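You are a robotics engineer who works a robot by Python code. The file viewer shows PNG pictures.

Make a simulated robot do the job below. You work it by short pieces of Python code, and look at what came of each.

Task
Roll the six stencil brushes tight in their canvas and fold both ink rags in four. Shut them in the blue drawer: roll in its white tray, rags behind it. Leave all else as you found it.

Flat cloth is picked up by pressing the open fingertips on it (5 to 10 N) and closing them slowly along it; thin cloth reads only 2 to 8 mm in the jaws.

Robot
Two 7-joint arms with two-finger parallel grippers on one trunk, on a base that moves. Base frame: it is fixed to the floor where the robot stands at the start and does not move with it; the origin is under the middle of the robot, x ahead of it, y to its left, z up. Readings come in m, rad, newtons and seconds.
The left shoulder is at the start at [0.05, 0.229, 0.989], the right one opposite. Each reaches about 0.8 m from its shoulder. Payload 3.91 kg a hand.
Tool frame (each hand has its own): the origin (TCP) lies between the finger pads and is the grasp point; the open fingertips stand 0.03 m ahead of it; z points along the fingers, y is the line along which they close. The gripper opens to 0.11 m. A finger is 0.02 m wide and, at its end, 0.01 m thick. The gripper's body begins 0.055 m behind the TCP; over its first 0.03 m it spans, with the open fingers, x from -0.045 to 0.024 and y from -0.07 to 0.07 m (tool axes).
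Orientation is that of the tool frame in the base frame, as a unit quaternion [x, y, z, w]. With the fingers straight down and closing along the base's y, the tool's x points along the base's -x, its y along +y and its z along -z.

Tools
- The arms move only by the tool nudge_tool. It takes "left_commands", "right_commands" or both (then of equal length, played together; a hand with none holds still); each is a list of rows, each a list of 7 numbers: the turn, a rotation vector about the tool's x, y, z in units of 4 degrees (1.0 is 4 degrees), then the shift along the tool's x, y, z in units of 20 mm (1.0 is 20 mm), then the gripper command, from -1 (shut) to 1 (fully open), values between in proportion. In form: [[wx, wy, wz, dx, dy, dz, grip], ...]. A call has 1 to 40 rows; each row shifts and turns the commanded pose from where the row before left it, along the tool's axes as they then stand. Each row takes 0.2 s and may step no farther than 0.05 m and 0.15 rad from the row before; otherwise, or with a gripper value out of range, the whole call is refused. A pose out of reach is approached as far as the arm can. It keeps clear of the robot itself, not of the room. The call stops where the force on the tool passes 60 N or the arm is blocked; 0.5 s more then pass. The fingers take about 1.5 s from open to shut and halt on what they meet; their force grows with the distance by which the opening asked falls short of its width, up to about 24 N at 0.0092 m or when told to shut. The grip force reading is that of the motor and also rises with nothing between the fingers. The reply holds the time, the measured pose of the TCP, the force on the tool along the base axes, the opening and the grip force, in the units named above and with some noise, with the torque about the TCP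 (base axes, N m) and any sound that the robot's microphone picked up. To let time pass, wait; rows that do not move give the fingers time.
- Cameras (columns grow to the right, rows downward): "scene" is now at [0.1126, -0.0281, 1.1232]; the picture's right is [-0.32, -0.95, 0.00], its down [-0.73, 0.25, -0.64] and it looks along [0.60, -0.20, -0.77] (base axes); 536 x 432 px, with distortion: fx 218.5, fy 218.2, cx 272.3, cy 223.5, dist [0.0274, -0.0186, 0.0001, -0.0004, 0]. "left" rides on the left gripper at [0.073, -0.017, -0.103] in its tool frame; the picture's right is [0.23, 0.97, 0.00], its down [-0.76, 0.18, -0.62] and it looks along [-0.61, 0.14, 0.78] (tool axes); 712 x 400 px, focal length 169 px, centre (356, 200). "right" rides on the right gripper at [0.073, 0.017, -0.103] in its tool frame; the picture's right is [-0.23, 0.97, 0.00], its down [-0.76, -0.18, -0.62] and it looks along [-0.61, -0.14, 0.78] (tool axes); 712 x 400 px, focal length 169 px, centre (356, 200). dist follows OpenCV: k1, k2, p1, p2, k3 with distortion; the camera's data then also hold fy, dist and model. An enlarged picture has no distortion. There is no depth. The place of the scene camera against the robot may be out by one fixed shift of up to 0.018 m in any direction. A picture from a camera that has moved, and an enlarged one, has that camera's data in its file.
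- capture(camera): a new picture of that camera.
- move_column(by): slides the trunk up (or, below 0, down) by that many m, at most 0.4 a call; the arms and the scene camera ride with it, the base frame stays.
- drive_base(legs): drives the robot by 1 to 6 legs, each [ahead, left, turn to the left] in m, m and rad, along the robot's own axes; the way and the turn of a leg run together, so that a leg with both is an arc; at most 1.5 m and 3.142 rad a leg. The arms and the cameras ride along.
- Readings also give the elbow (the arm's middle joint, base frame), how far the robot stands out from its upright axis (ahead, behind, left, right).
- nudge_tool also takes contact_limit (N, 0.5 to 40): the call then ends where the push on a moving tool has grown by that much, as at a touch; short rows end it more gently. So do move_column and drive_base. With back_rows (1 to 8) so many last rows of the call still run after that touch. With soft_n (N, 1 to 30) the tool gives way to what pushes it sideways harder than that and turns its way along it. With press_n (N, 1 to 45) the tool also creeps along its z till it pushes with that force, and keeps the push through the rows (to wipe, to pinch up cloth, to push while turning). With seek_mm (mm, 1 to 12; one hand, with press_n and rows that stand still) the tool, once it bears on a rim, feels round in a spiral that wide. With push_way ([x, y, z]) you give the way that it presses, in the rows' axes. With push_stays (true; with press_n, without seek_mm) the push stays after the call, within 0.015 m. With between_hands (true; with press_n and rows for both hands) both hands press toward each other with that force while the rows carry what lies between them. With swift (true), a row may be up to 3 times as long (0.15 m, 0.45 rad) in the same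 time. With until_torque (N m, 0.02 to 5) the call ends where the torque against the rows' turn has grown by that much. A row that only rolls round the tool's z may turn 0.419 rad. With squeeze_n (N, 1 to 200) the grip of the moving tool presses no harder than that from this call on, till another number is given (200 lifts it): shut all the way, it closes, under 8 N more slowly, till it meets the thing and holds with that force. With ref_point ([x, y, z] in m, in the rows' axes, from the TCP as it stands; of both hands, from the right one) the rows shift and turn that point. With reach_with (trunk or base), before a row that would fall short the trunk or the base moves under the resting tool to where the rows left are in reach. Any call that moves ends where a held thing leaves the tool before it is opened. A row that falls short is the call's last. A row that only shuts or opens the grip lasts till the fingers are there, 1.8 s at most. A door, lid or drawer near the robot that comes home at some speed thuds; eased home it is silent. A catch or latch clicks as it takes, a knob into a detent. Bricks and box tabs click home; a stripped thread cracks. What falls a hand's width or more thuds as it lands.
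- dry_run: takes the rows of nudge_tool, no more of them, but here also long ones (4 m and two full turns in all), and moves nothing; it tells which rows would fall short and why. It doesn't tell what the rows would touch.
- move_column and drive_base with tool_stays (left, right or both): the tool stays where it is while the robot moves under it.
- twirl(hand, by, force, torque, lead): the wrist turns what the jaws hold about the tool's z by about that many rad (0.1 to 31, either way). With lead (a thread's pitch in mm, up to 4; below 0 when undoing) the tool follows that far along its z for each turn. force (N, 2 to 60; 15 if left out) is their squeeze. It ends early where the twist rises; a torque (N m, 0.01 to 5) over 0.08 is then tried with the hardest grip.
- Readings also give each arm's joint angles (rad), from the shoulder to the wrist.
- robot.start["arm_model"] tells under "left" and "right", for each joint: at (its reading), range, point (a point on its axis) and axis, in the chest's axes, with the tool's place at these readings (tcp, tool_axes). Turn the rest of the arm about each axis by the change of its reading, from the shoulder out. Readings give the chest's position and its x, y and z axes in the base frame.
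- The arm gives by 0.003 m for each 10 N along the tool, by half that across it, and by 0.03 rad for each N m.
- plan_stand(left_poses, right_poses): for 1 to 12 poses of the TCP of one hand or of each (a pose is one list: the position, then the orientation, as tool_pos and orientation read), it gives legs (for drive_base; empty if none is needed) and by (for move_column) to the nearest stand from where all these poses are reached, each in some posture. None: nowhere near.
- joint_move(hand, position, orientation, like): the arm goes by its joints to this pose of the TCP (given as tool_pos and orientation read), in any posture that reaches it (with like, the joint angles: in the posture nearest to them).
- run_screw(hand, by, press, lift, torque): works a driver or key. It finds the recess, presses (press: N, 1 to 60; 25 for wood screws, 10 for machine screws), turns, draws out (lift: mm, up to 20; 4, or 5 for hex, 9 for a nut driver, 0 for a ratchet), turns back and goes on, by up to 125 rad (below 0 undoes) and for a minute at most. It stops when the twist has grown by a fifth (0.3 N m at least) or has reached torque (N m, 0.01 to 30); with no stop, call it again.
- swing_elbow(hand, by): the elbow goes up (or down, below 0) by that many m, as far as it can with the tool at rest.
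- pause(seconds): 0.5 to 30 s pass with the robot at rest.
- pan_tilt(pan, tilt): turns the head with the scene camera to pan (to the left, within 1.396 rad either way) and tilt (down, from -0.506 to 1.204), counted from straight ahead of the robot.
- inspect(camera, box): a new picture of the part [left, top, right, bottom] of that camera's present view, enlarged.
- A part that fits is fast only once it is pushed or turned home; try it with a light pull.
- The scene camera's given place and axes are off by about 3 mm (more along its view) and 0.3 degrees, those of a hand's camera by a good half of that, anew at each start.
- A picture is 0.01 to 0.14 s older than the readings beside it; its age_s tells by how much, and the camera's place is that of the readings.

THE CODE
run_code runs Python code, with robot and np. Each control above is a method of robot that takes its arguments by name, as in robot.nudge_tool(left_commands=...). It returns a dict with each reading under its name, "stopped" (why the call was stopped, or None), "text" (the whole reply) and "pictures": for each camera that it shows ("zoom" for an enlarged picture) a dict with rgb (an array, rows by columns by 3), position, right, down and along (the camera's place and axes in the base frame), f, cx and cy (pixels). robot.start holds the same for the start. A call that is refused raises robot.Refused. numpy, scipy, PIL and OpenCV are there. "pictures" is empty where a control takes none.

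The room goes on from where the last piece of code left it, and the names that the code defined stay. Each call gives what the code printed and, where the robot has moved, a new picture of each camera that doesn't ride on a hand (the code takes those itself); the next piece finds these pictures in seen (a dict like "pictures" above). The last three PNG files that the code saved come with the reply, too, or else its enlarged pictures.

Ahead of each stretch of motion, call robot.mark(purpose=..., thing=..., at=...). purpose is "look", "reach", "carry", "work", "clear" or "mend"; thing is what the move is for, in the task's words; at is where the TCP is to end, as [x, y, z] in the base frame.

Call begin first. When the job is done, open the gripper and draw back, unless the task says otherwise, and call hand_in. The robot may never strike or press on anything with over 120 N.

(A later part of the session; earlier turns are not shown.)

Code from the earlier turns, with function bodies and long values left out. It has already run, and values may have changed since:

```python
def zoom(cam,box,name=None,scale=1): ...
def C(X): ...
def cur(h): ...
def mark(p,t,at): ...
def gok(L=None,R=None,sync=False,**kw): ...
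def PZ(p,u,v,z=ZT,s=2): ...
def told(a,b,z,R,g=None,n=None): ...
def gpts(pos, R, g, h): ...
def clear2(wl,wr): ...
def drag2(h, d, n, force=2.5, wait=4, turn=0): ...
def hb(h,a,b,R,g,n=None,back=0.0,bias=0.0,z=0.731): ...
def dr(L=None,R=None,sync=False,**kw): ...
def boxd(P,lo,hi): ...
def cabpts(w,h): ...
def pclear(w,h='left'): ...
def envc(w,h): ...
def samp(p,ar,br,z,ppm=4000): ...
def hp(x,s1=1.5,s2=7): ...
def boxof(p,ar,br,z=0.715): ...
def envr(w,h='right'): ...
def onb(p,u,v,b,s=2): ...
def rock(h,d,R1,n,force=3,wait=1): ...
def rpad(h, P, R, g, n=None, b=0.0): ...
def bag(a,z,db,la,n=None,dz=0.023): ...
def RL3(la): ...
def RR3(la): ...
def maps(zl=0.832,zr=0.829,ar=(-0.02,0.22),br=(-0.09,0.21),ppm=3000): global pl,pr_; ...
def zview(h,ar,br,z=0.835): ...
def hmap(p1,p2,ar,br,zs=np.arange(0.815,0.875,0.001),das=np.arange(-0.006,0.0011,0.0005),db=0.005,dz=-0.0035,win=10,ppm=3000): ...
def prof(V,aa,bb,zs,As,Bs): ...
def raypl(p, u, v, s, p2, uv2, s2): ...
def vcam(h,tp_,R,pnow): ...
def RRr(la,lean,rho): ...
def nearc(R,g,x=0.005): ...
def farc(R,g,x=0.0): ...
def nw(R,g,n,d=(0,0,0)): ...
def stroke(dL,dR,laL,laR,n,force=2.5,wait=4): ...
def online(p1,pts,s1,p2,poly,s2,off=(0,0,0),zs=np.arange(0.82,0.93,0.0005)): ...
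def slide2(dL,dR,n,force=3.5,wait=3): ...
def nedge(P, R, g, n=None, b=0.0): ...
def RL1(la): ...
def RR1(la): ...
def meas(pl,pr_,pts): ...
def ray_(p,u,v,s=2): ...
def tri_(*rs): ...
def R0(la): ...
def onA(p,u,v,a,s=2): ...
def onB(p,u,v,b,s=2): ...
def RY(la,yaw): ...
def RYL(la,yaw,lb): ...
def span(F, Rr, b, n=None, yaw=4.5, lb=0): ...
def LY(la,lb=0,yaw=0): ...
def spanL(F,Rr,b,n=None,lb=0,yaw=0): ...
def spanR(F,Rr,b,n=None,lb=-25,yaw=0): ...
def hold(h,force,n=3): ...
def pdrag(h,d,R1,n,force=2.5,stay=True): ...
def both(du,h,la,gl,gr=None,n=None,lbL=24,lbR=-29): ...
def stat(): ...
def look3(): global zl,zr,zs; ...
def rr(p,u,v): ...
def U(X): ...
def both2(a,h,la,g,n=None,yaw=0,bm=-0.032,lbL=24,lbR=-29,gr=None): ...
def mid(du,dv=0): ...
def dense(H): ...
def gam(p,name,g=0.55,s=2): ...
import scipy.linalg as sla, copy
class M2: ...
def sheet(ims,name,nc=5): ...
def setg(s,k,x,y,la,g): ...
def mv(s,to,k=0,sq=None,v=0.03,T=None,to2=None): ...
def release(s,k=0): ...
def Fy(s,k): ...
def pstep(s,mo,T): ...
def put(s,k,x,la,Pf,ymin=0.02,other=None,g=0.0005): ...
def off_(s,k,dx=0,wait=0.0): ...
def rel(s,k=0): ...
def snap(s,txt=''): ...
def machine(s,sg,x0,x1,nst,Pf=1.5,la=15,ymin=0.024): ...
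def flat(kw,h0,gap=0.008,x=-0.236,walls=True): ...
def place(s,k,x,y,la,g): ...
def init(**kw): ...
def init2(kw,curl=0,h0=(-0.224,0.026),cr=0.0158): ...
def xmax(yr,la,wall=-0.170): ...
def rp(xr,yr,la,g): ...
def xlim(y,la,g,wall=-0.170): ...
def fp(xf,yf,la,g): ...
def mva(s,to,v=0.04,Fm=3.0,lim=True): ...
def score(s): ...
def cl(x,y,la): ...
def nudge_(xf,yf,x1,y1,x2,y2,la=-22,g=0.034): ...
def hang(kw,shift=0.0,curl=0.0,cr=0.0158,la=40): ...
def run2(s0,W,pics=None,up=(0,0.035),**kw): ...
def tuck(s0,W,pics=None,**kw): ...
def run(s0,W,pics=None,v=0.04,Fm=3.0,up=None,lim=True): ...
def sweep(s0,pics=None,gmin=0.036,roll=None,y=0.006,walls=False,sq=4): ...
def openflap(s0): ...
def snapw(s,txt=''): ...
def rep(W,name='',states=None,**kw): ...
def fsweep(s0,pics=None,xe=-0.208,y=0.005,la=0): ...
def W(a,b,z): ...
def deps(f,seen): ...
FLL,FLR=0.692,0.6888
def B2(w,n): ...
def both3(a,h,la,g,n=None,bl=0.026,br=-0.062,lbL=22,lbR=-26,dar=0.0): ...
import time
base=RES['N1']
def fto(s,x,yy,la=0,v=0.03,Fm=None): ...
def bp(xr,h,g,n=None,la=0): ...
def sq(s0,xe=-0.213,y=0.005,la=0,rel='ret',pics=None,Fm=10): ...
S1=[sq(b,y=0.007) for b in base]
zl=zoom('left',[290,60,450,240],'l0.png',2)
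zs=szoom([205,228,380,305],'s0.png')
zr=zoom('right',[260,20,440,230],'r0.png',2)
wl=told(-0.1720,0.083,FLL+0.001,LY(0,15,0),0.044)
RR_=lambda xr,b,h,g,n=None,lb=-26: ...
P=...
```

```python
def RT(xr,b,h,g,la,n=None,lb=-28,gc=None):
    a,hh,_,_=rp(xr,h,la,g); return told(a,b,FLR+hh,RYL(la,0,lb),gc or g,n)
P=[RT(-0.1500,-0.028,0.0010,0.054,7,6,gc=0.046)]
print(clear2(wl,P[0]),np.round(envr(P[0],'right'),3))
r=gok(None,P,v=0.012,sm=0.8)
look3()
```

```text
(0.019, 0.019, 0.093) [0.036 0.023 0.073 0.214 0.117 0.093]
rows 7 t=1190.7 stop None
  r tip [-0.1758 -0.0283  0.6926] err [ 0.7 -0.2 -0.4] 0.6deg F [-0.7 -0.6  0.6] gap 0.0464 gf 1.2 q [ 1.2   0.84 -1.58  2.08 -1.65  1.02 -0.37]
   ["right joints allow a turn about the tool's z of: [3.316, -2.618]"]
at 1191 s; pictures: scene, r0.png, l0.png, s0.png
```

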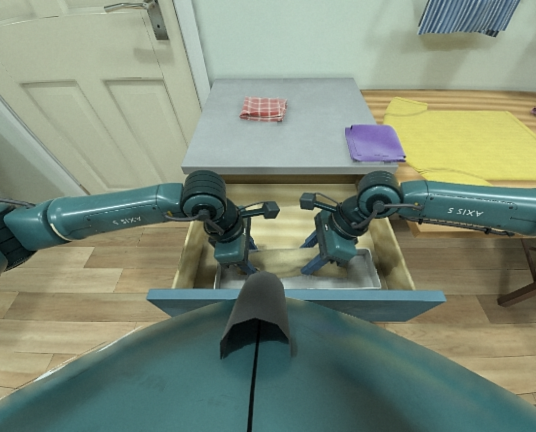

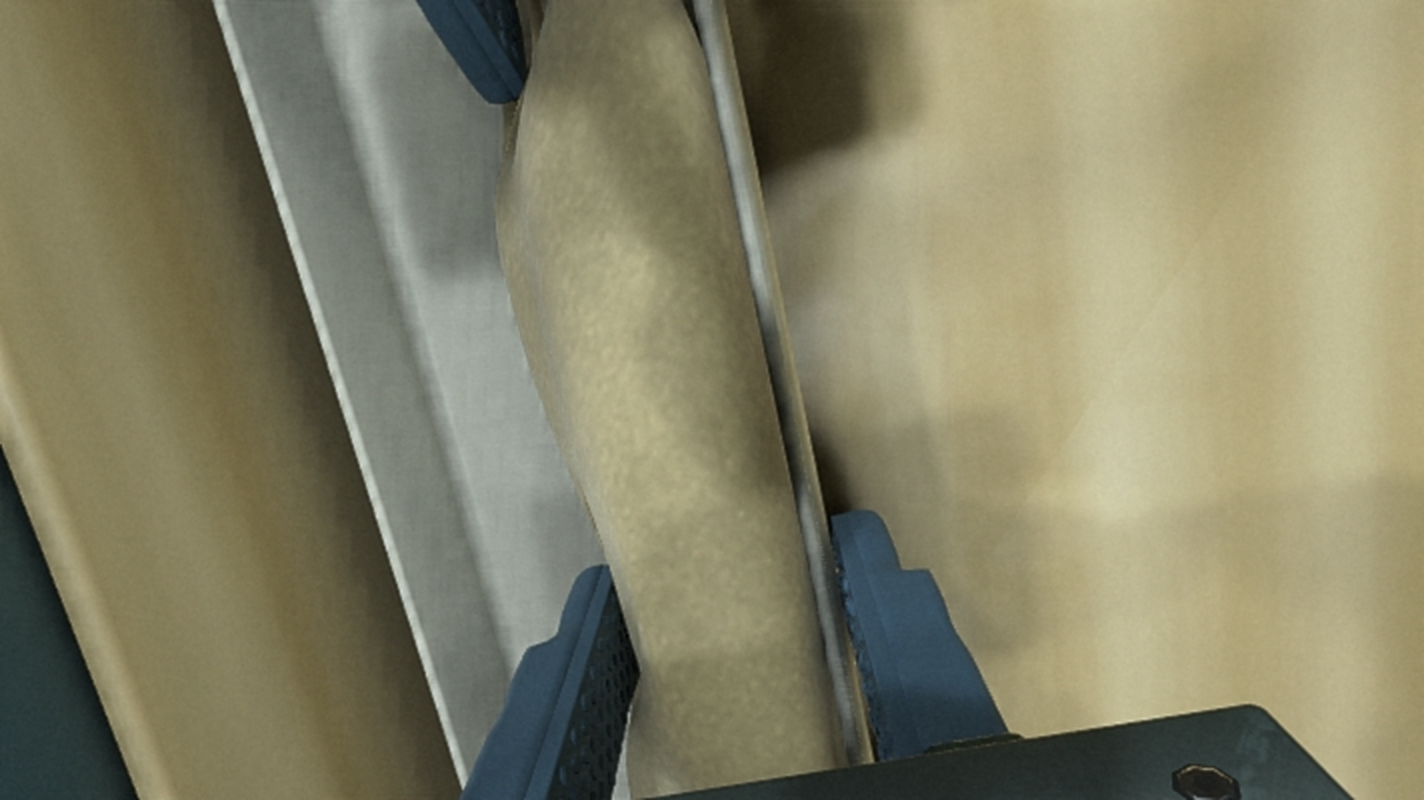

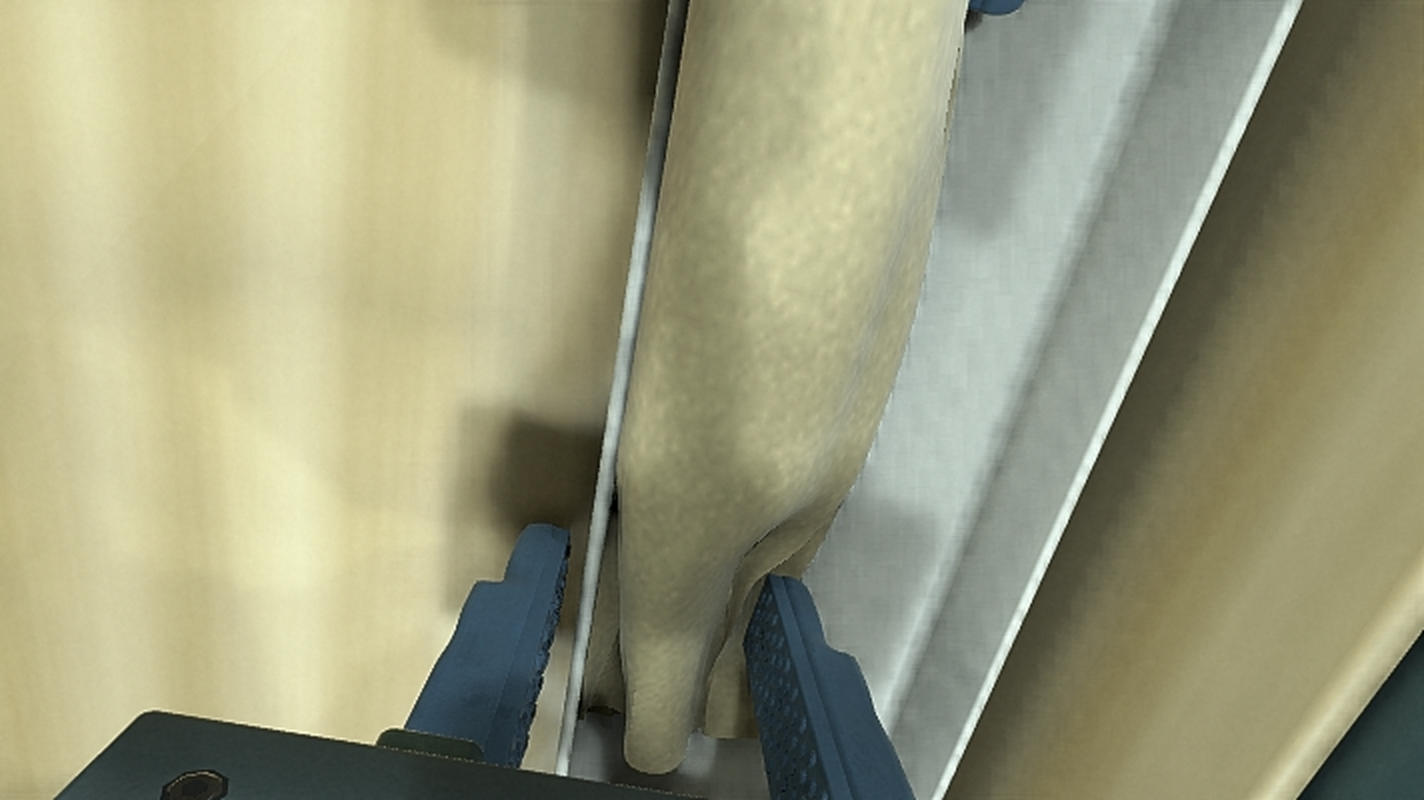

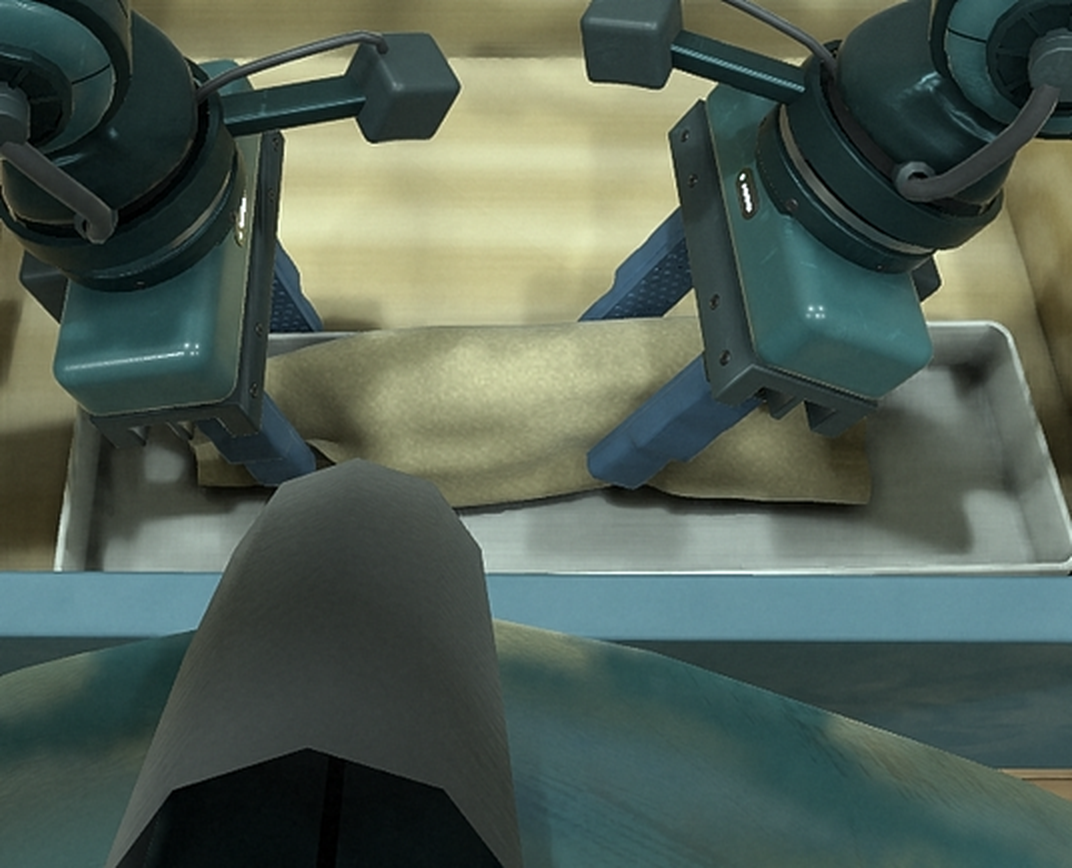

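```python
print('rear rim l',[np.round(PZ(zl,u,v,0.716),4) for u,v in [(678,0),(640,260),(606,480),(563,770)]])
print('rear rim r',[np.round(PZ(zr,u,v,0.712),4) for u,v in [(705,0),(760,270),(810,520),(855,750)]])
print('scene rim',[np.round(PZ(zs,u,v,0.716),4) for u,v in [(300,333),(960,323),(700,573),(1000,573)]])
def LT(xr,b,h,g,la,n=None,lb=15,gc=None):
    a,hh,_,_=rp(xr,h,la,g); return told(a,b,FLL+hh,LY(la,lb,0),gc or g,n)
PL=[LT(-0.1635,0.083,0.0012,0.0445,3,7,gc=0.044)]
PR=[RT(-0.1655,-0.028,0.0012,0.046,7,7)]
print(clear2(PL[0],PR[0]),np.round(envr(PL[0],'left'),3),np.round(envr(PR[0],'right'),3))
print(cur('right'), C(cur('right')[0]))
```

```text
rear rim l [array([-0.1533, -0.01  ,  0.716 ]), array([-0.1542,  0.0227,  0.716 ]), array([-0.1549,  0.0584,  0.716 ]), array([-0.1565,  0.1233,  0.716 ])]
rear rim r [array([-0.1562,  0.0702,  0.712 ]), array([-0.1554,  0.0268,  0.712 ]), array([-0.1547, -0.0188,  0.712 ]), array([-0.1542, -0.0662,  0.712 ])]
scene rim [array([-0.1568,  0.0777,  0.716 ]), array([-0.1522, -0.1622,  0.716 ]), array([-0.2451, -0.056 ,  0.716 ]), array([-0.245 , -0.1527,  0.716 ])]
(0.018, 0.018, 0.093) [0.023 0.011 0.233 0.052 0.284 0.11 ] [0.025 0.012 0.072 0.214 0.117 0.105]
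(array([ 0.2657, -0.1252,  0.719 ]), array([[ 0.4047,  0.9093,  0.0968],
       [ 0.7882, -0.4005,  0.4672],
       [ 0.4636, -0.1128, -0.8788]])) [-0.1729 -0.0423  0.719 ]
at 1191 s; pictures: none, as the robot has not moved
```

```python
PL=[LT(-0.1632,0.083,0.0012,0.044,0,5)]
PR=[RT(-0.1690,-0.028,0.0015,0.046,7,5)]
mark('carry','white tray with the roll',PR[-1][0])
r=gok(PL,PR,True,v=0.012,sm=0.8,contact_limit=3)
look3()
```

```text
rows 6 t=1192.6 stop None
  l tip [-0.185   0.0831  0.6933] err [0.3 0.2 0.1] 0.4deg F [ 0.1 -0.5  0.1] gap 0.0447 gf 0.0 q [ 1.06  0.63 -1.41  2.13 -1.96  1.4  -0.13]
  r tip [-0.1922 -0.028   0.6934] err [-0.4 -0.1  0.2] 0.3deg F [-0.7  0.   0.9] gap 0.0462 gf 0.2 q [ 1.18  0.87 -1.59  2.13 -1.67  1.01 -0.34]
   ["left joints allow a turn about the tool's z of: [2.967, -3.491]", "right joints allow a turn about the tool's z of: [3.316, -2.618]"]
at 1193 s; pictures: scene, r0.png, l0.png, s0.png
```

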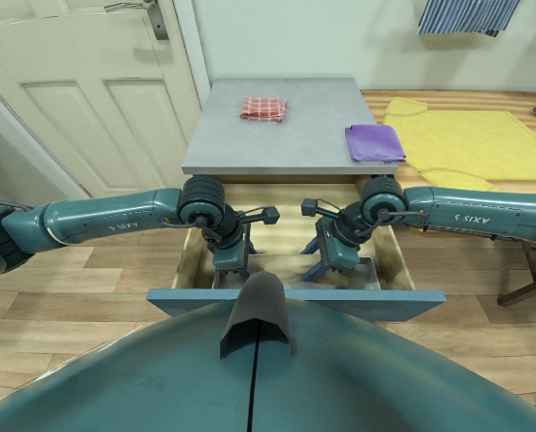

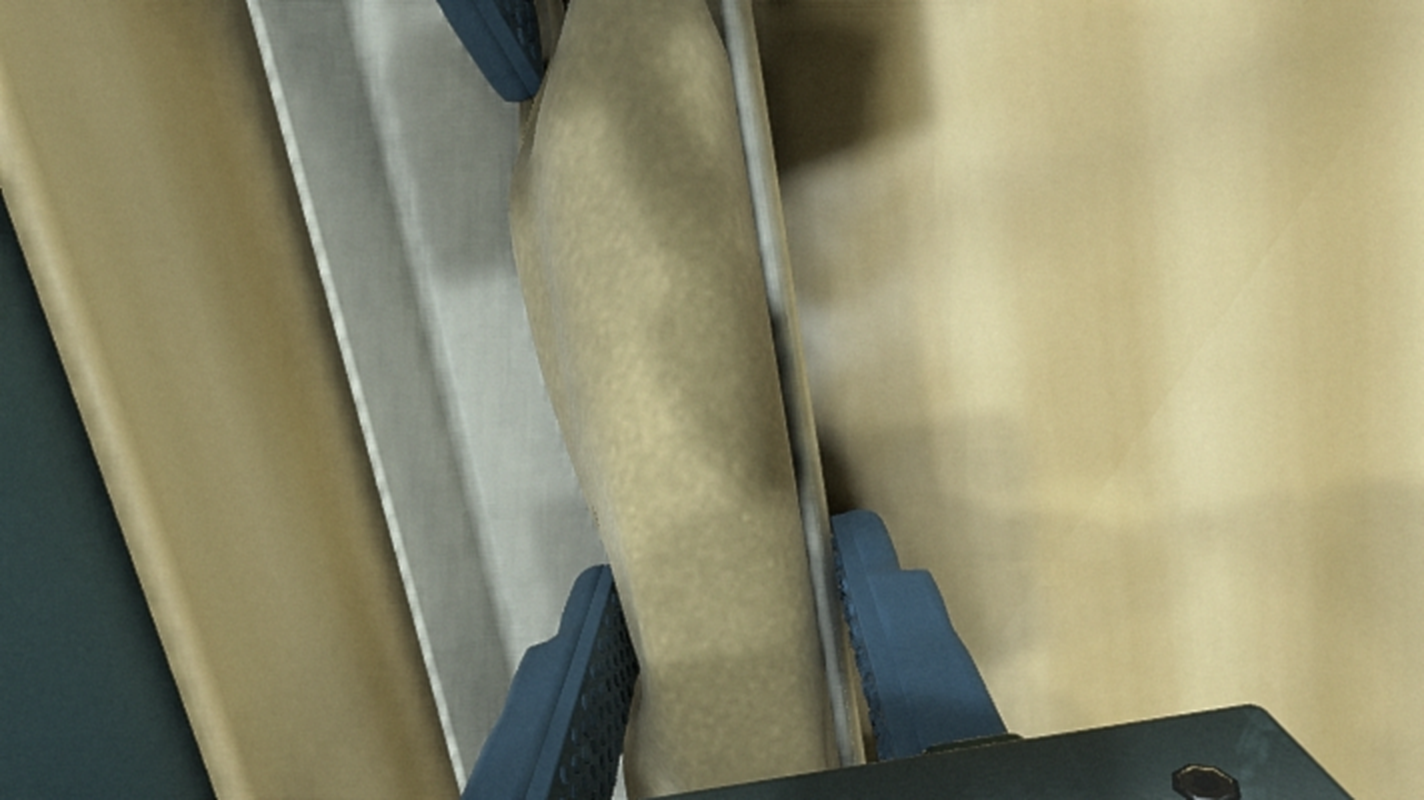

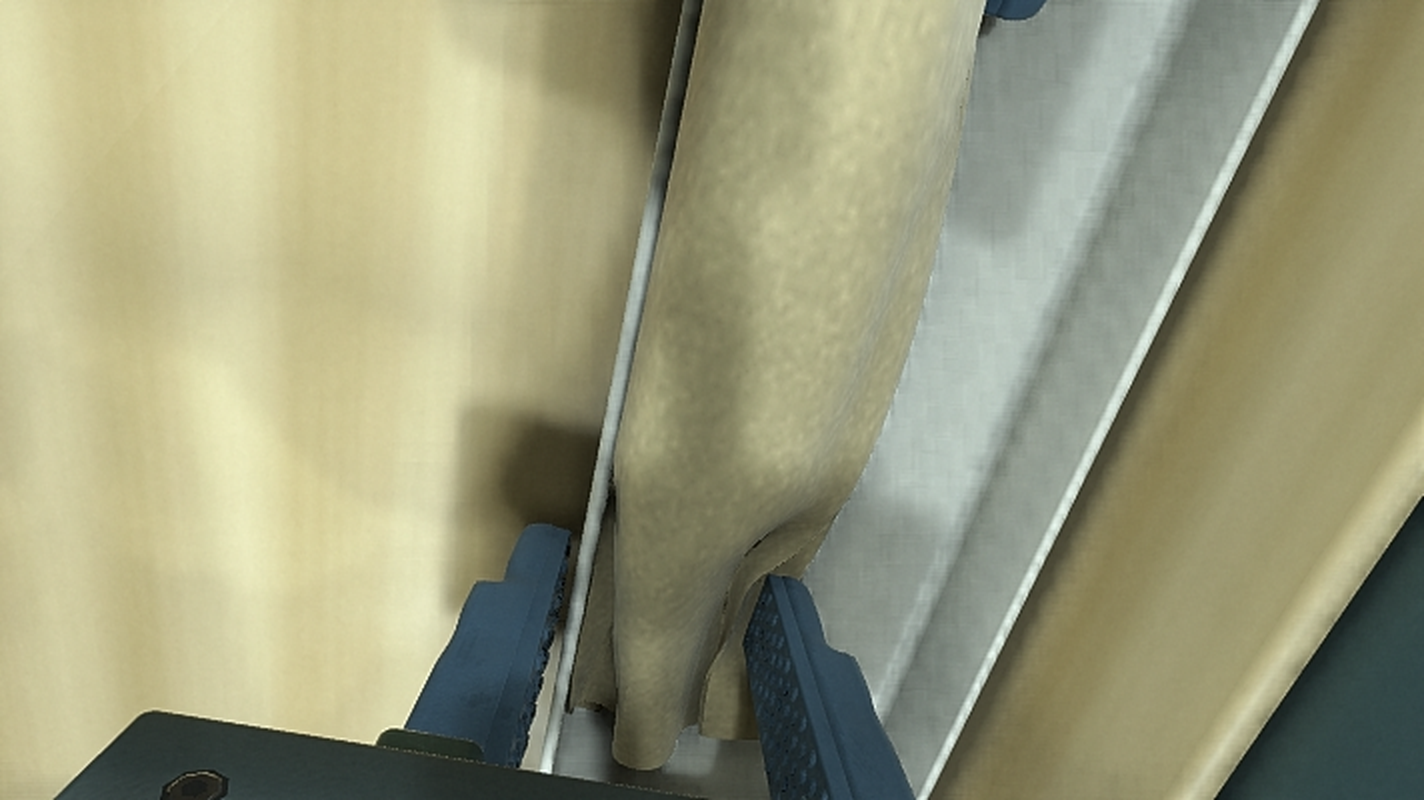

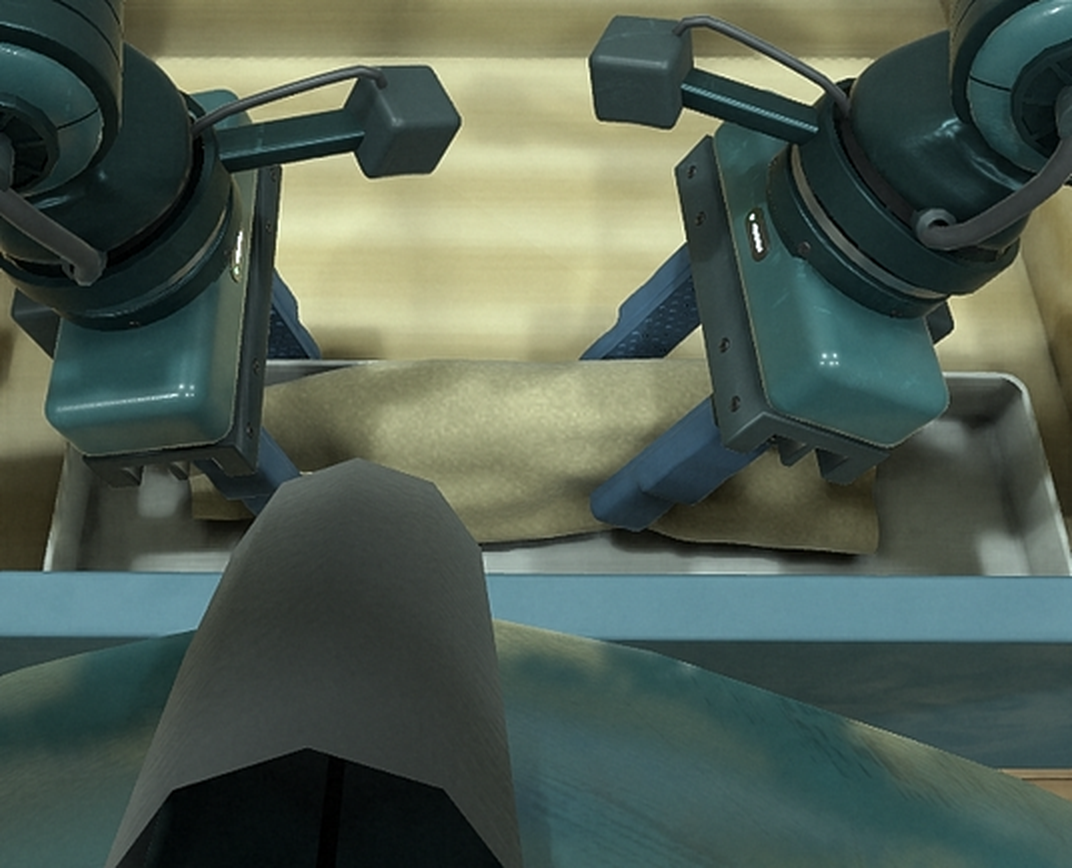

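```python
PL=[LT(-0.1650,0.083,0.002,0.056,2,5),LT(-0.1660,0.083,0.004,0.066,4,4),LT(-0.1660,0.083,0.004,0.066,4,6)]
PR=[RT(-0.1690,-0.028,0.0015,0.046,7,5),RT(-0.1675,-0.028,0.0015,0.052,7,4),RT(-0.1665,-0.028,0.002,0.069,7,6)]
print(np.round(envr(PL[-1],'left'),3),np.round(envr(PR[-1],'right'),3),clear2(PL[-1],PR[-1]))
mark('clear','canvas roll with the brushes',PR[-1][0])
r=gok(PL,PR,True,v=0.012,sm=0.8)
look3()
```

```text
[0.012 0.007 0.233 0.052 0.284 0.121] [0.013 0.    0.073 0.214 0.118 0.117] (0.018, 0.018, 0.093)
rows 16 t=1196.2 stop None
  l tip [-0.1989  0.0828  0.6984] err [-0.1 -0.2  0.1] 0.4deg F [ 0.3 -0.3 -0.1] gap 0.0657 gf 0.0 q [ 1.06  0.63 -1.4   2.14 -1.89  1.42 -0.11]
  r tip [-0.2005 -0.0279  0.6948] err [ 0.3  0.2 -0.2] 0.4deg F [-1.2 -0.4  0.5] gap 0.0674 gf 0.1 q [ 1.18  0.87 -1.59  2.16 -1.69  1.02 -0.32]
   ["left joints allow a turn about the tool's z of: [2.967, -3.316]", "right joints allow a turn about the tool's z of: [3.316, -2.618]"]
at 1196 s; pictures: scene, r0.png, l0.png, s0.png
```

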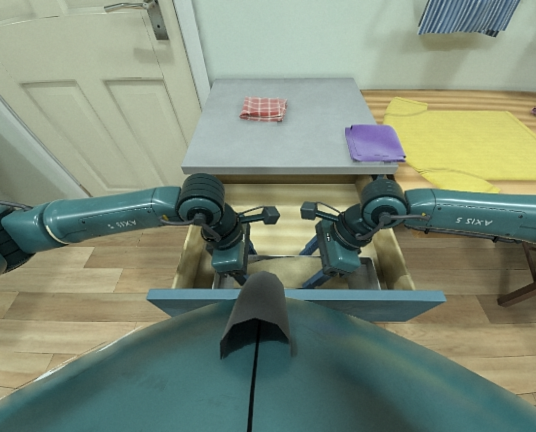

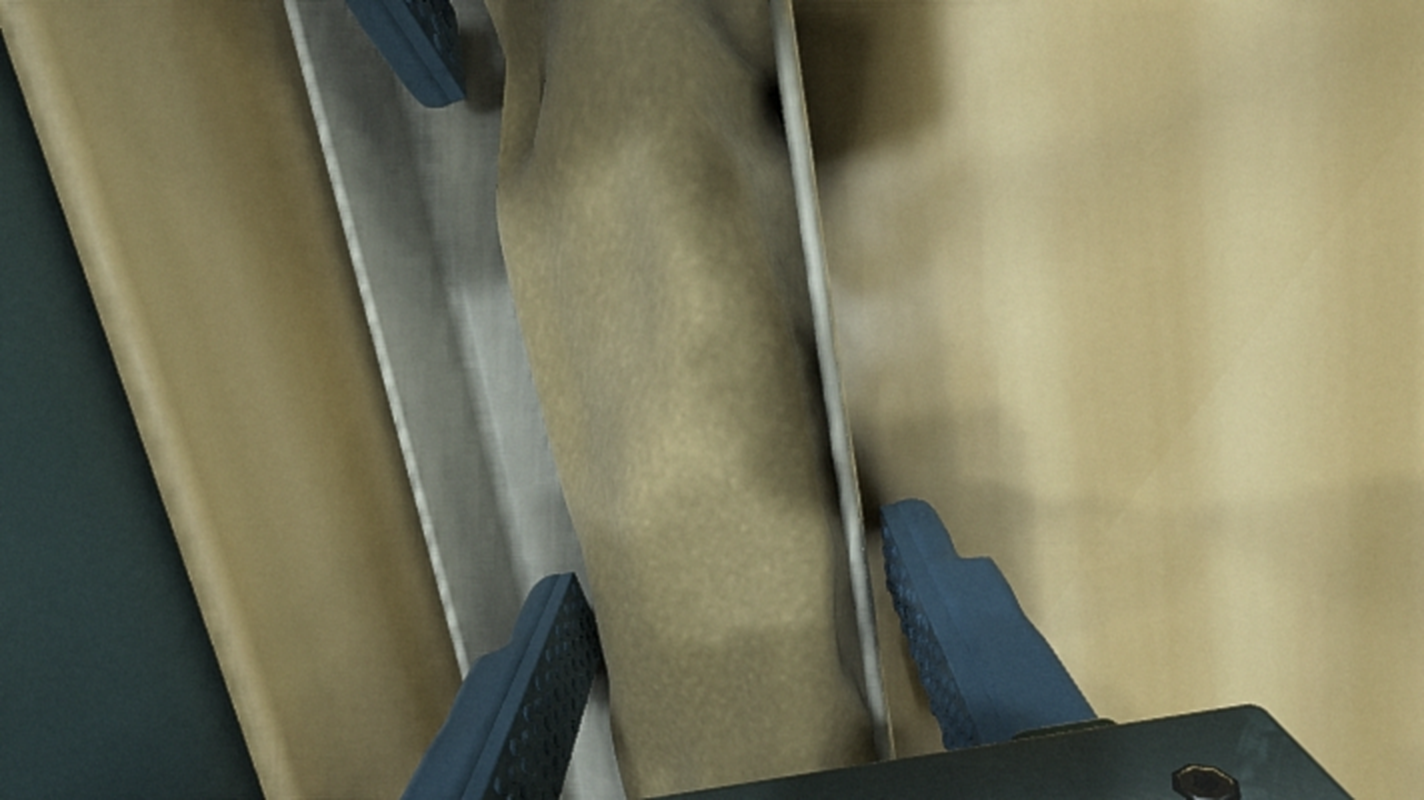

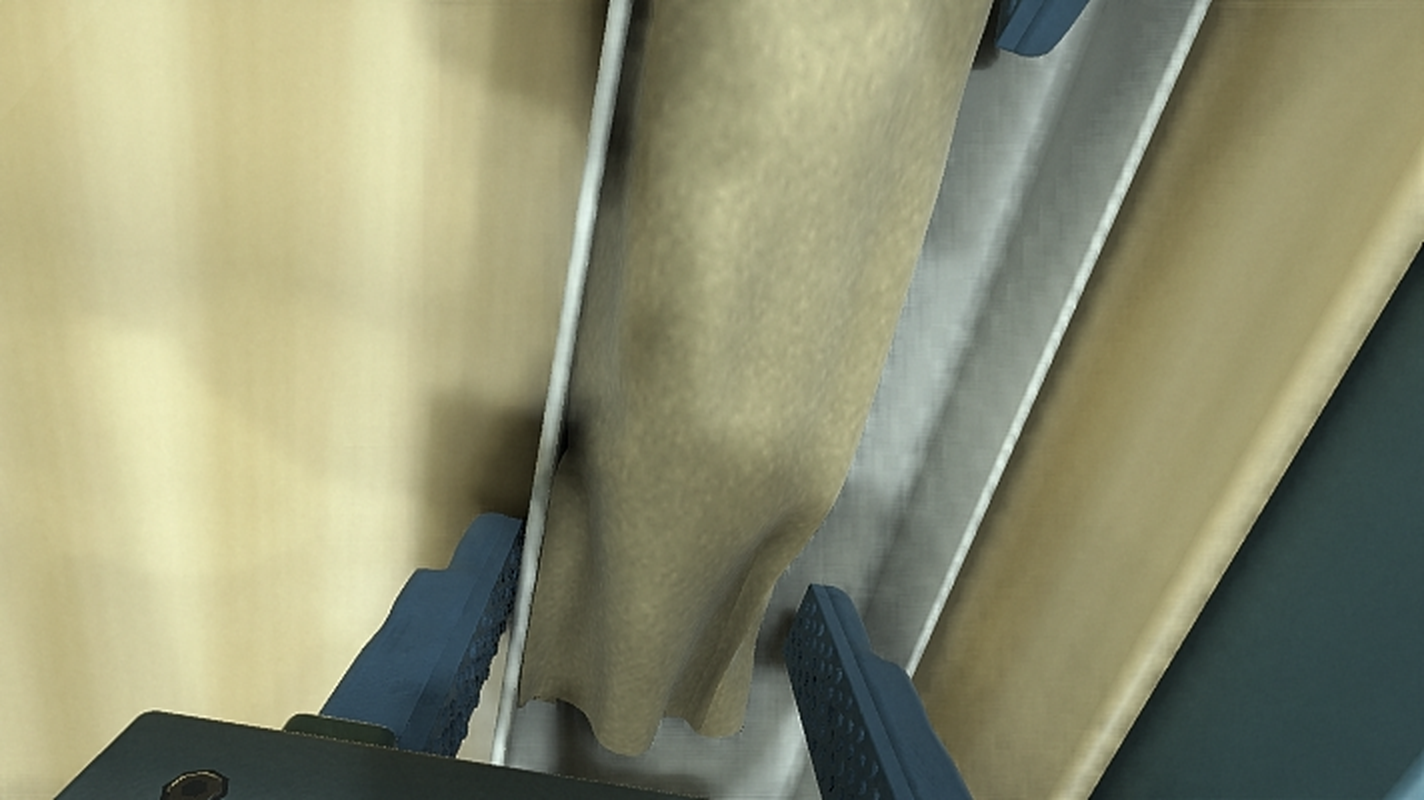

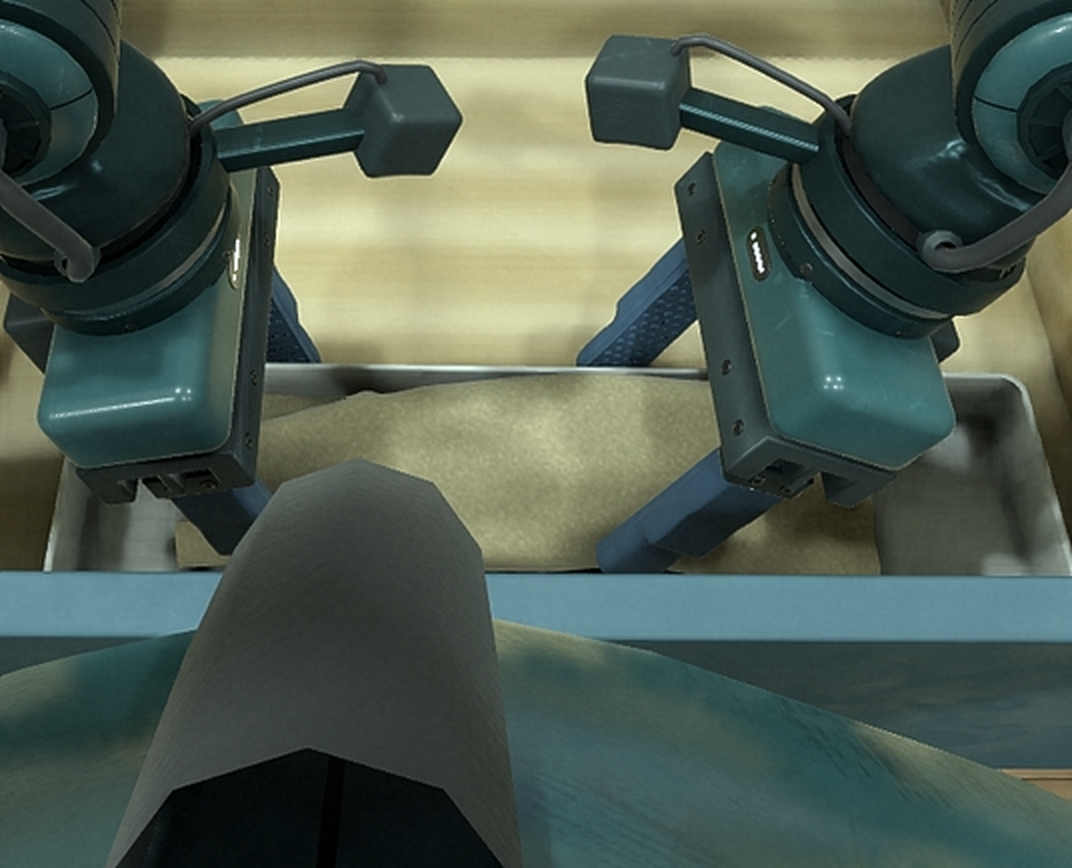

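```python
print('l front',[np.round(PZ(zl,u,v,0.700)[:2],4) for u,v in [(993,0),(945,170),(895,330),(845,480),(780,580),(742,730)]])
print('rear rim l',[np.round(PZ(zl,u,v,0.716)[:2],4) for u,v in [(621,0),(580,260),(543,480),(498,760)]])
print('r front',[np.round(PZ(zr,u,v,0.697)[:2],4) for u,v in [(487,0),(503,100),(497,210),(535,390),(580,540),(610,690),(626,790)]])
print('rear rim r',[np.round(PZ(zr,u,v,0.712)[:2],4) for u,v in [(779,0),(817,270),(852,520),(882,750)]])
sc,da,V,aa,bb,zz=hmap(zl,zr,(-0.245,-0.16),(-0.04,0.09),zs=np.arange(0.692,0.745,0.001),das=np.arange(-0.004,0.0011,0.001),db=0.005,dz=-0.0035)
print(sc,da)
prof(V,aa,bb,zz,np.arange(-0.235,-0.169,0.005),[-0.015,0.0,0.015,0.03,0.045,0.06])
```

```text
l front [array([-0.2337, -0.0355]), array([-0.2351, -0.0108]), array([-0.2356,  0.0171]), array([-0.2355,  0.0483]), array([-0.2273,  0.0741]), array([-0.2296,  0.1162])]
rear rim l [array([-0.1693, -0.0097]), array([-0.1689,  0.0242]), array([-0.1681,  0.0613]), array([-0.1671,  0.1256])]
r front [array([-0.2282,  0.0994]), array([-0.2297,  0.0815]), array([-0.237 ,  0.0623]), array([-0.2382,  0.0245]), array([-0.2359, -0.0107]), array([-0.2374, -0.0479]), array([-0.2396, -0.0744])]
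rear rim r [array([-0.1694,  0.0673]), array([-0.1703,  0.0249]), array([-0.1713, -0.0201]), array([-0.1729, -0.0672])]
0.59066993 -0.002
a\b      -0.015     0.000     0.015     0.030     0.045     0.060
-0.235  0.724(5)  0.720(7)  0.717(7)  0.720(6)  0.724(5)  0.708(5) 
-0.230  0.704(5)  0.728(5)  0.727(6)  0.724(5)  0.727(4)  0.708(5) 
-0.225  0.726(3)  0.735(3)  0.710(7)  0.710(5)  0.711(4)  0.709(6) 
-0.220  0.729(4)  0.712(4)  0.711(5)  0.712(4)  0.713(3)  0.710(7) 
-0.215  0.730(3)  0.715(4)  0.719(5)  0.717(5)  0.718(4)  0.712(7) 
-0.210  0.721(3)  0.721(5)  0.719(5)  0.719(6)  0.720(7)  0.713(6) 
-0.205  0.728(2)  0.726(4)  0.721(5)  0.720(5)  0.721(8)  0.713(2) 
-0.200  0.729(4)  0.727(3)  0.725(5)  0.722(5)  0.723(7)  0.713(1) 
-0.195  0.725(2)  0.728(3)  0.729(6)  0.728(7)  0.726(6)  0.716(1) 
-0.190  0.705(2)  0.743(2)  0.730(9)  0.729(8)  0.728(7)  0.717(2) 
-0.185  0.693(2)  0.707(4)  0.729(8)  0.729(8)  0.728(6)  0.707(4) 
-0.180  0.699(1)  0.713(8)  0.716(7)  0.722(6)  0.711(7)  0.707(6) 
-0.175  0.702(2)  0.714(9)  0.717(9)  0.717(9)  0.711(8)  0.708(7) 
-0.170  0.700(3)  0.714(8)  0.717(9)  0.716(9)  0.711(8)  0.708(8)
at 1196 s; pictures: none, as the robot has not moved
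```

```python
def path(s0,W,pics=None,Fm=8,shake=True):
    s=copy.deepcopy(s0);s.fing[1]=(0.2,0.3,0,1);first=True
    for w in W:
        x,y=w[:2];la=w[2] if len(w)>2 else 0
        if x=='f': x=s.P[:s.n,0].min()-0.003
        if x=='=': x=s.fing[0][0]
        if first:
            place(s,0,*fp(x,y,la,0.075));s.fing[1]=(0.2,0.3,0,1);first=False;continue
        x0,y0=s.fing[0][:2];n=int(np.hypot(x-x0,y-y0)/0.025/0.01)+1
        for i in range(1,n+1):
            s.fing[0]=(x0+(x-x0)*i/n,y0+(y-y0)*i/n,la,-1);s.step()
            if (x>x0 and -s.F[0,0]>Fm) or (y<y0 and s.F[0,1]>5): break
        if pics is not None: pics.append(snap(s,''))
    place(s,0,0.3,0.3,0,0.001);mv(s,s.G[0],T=0.4)
    if shake:
        mu=s.mu.copy();s.mu=mu*0.5;mv(s,s.G[0],T=0.5);s.mu=mu;mv(s,s.G[0],T=0.1)
    if pics is not None: pics.append(snap(s,'end'))
    return s
t0=time.time()
ST0=[path(b,[('f',0.04)]) for b in (base[1],base[3],base[5],base[7],base[10],S1[3],S1[7])]
def rep(nm,L): print(nm,' '.join('%.3f/%.3f/%.2f'%(s.meas()['w'],s.meas()['per'],s.meas()['turns']) for s in L),'mean %.4f %.4f'%(np.mean([s.meas()['w'] for s in L]),np.mean([s.meas()['per'] for s in L])),round(time.time()-t0))
rep('start',ST0)
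fl=lambda xe:[('f',0.002),(xe,0.002),(-0.240,0.002)]
CY=dict(A=[('f',0.006)]+fl(-0.213),B=[('f',0.006)]+fl(-0.207),AA=[('f',0.006)]+fl(-0.213)+fl(-0.210),
 D=[('f',0.016),(-0.213,0.016),('=',0.003),('=',0.009),(-0.240,0.012)]+fl(-0.210))
O2={}
for k,Wp in CY.items():
    O2[k]=[path(s,Wp) for s in ST0];rep(k,O2[k])
```

```text
start 0.066/0.166/1.54 0.066/0.166/1.54 0.069/0.166/1.55 0.069/0.166/1.48 0.068/0.171/1.38 0.066/0.167/1.58 0.063/0.154/1.60 mean 0.0666 0.1651 2
A 0.056/0.157/1.60 0.067/0.167/1.59 0.062/0.155/1.60 0.054/0.149/1.58 0.067/0.164/1.50 0.065/0.165/1.60 0.060/0.149/1.64 mean 0.0616 0.1580 9
B 0.055/0.156/1.61 0.069/0.173/1.60 0.056/0.147/1.65 0.055/0.148/1.57 0.063/0.159/1.55 0.065/0.165/1.60 0.055/0.150/1.69 mean 0.0600 0.1569 18
AA 0.055/0.156/1.61 0.066/0.165/1.59 0.052/0.145/1.67 0.051/0.144/1.61 0.062/0.154/1.53 0.063/0.164/1.60 0.057/0.147/1.67 mean 0.0580 0.1536 30
D 0.063/0.165/1.57 0.061/0.166/1.54 0.070/0.168/1.57 0.059/0.149/1.71 0.062/0.165/1.55 0.062/0.166/1.59 0.059/0.149/1.64 mean 0.0624 0.1611 40
at 1196 s; pictures: none, as the robot has not moved
```

```python
t0=time.time()
O2['AAB']=[path(s,[('f',0.006)]+fl(-0.207)) for s in O2['AA']];rep('AAB',O2['AAB'])
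O2['AABB']=[path(s,[('f',0.006)]+fl(-0.207)) for s in O2['AAB']];rep('AABB',O2['AABB'])
O2['BB']=[path(s,[('f',0.006)]+fl(-0.207)) for s in O2['B']];rep('BB',O2['BB'])
sheet([snap(s,k) for k in ('A','AA','AAB','AABB','BB') for s in O2[k]],'m.png',7)
```

```text
AAB 0.055/0.155/1.60 0.061/0.164/1.60 0.061/0.150/1.60 0.051/0.141/1.61 0.064/0.159/1.54 0.062/0.163/1.61 0.056/0.146/1.67 mean 0.0585 0.1540 6
AABB 0.054/0.153/1.61 0.061/0.165/1.60 0.056/0.149/1.69 0.048/0.141/1.63 0.059/0.155/1.56 0.060/0.162/1.61 0.056/0.146/1.67 mean 0.0563 0.1530 12
BB 0.055/0.156/1.60 0.049/0.148/1.69 0.048/0.141/1.70 0.049/0.143/1.59 0.056/0.156/1.62 0.059/0.157/1.64 0.059/0.148/1.65 mean 0.0535 0.1499 19
at 1196 s; pictures: m.png
```

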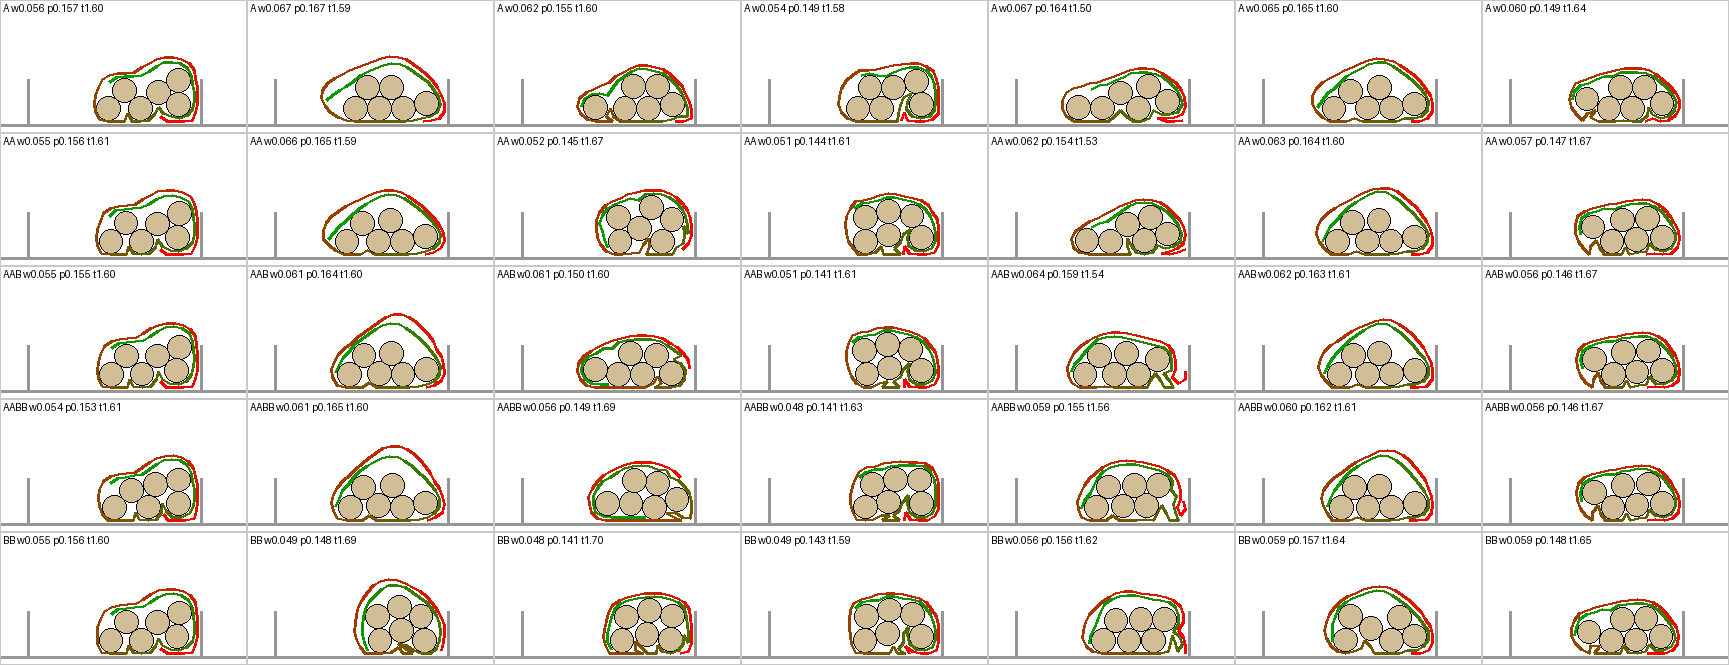

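```python
def BB_(xf,xr,h,n=None,bl=0.034,br=-0.058,la=0,dr_=-0.0015):
    g=xr-xf;a=(xf+xr)/2
    return told(a,bl,FLL+h,LY(la,21,0),g,n),told(a+dr_,br,FLR+h,RYL(la,0,-26),g,n)
P=[BB_(-0.2405,-0.1530,0.005,4,0.078,-0.032,2),BB_(-0.2405,-0.1530,0.0015,5)]
for p in P: print(clear2(*p),np.round(envr(p[0],'left'),3),np.round(envr(p[1],'right'),3))
mark('reach','canvas roll with the brushes',P[-1][0][0])
r=gok([p[0] for p in P],[p[1] for p in P],True,v=0.012,sm=0.8,contact_limit=4)
look3()
```

```text
(0.026, 0.026, 0.092) [0.011 0.    0.245 0.046 0.295 0.123] [0.009 0.    0.075 0.214 0.122 0.124]
(0.008, 0.008, 0.074) [0.008 0.    0.203 0.086 0.252 0.127] [0.007 0.    0.05  0.238 0.098 0.128]
rows 10 t=1199.2 stop None
  l tip [-0.1968  0.0335  0.6931] err [-0.1 -0.7 -0.3] 0.4deg F [ 0.1 -0.2  0. ] gap 0.0880 gf 0.1 q [ 1.04  0.53 -1.42  2.12 -2.02  1.33 -0.05]
  r tip [-0.1991 -0.0591  0.6904] err [-0.8 -1.2  0. ] 0.2deg F [-1.4 -0.2  0.6] gap 0.0884 gf 0.0 q [ 1.17  0.98 -1.61  2.25 -1.84  1.   -0.32]
   ["left joints allow a turn about the tool's z of: [3.142, -3.665]", "right joints allow a turn about the tool's z of: [3.316, -2.793]"]
at 1199 s; pictures: scene, r0.png, l0.png, s0.png
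```

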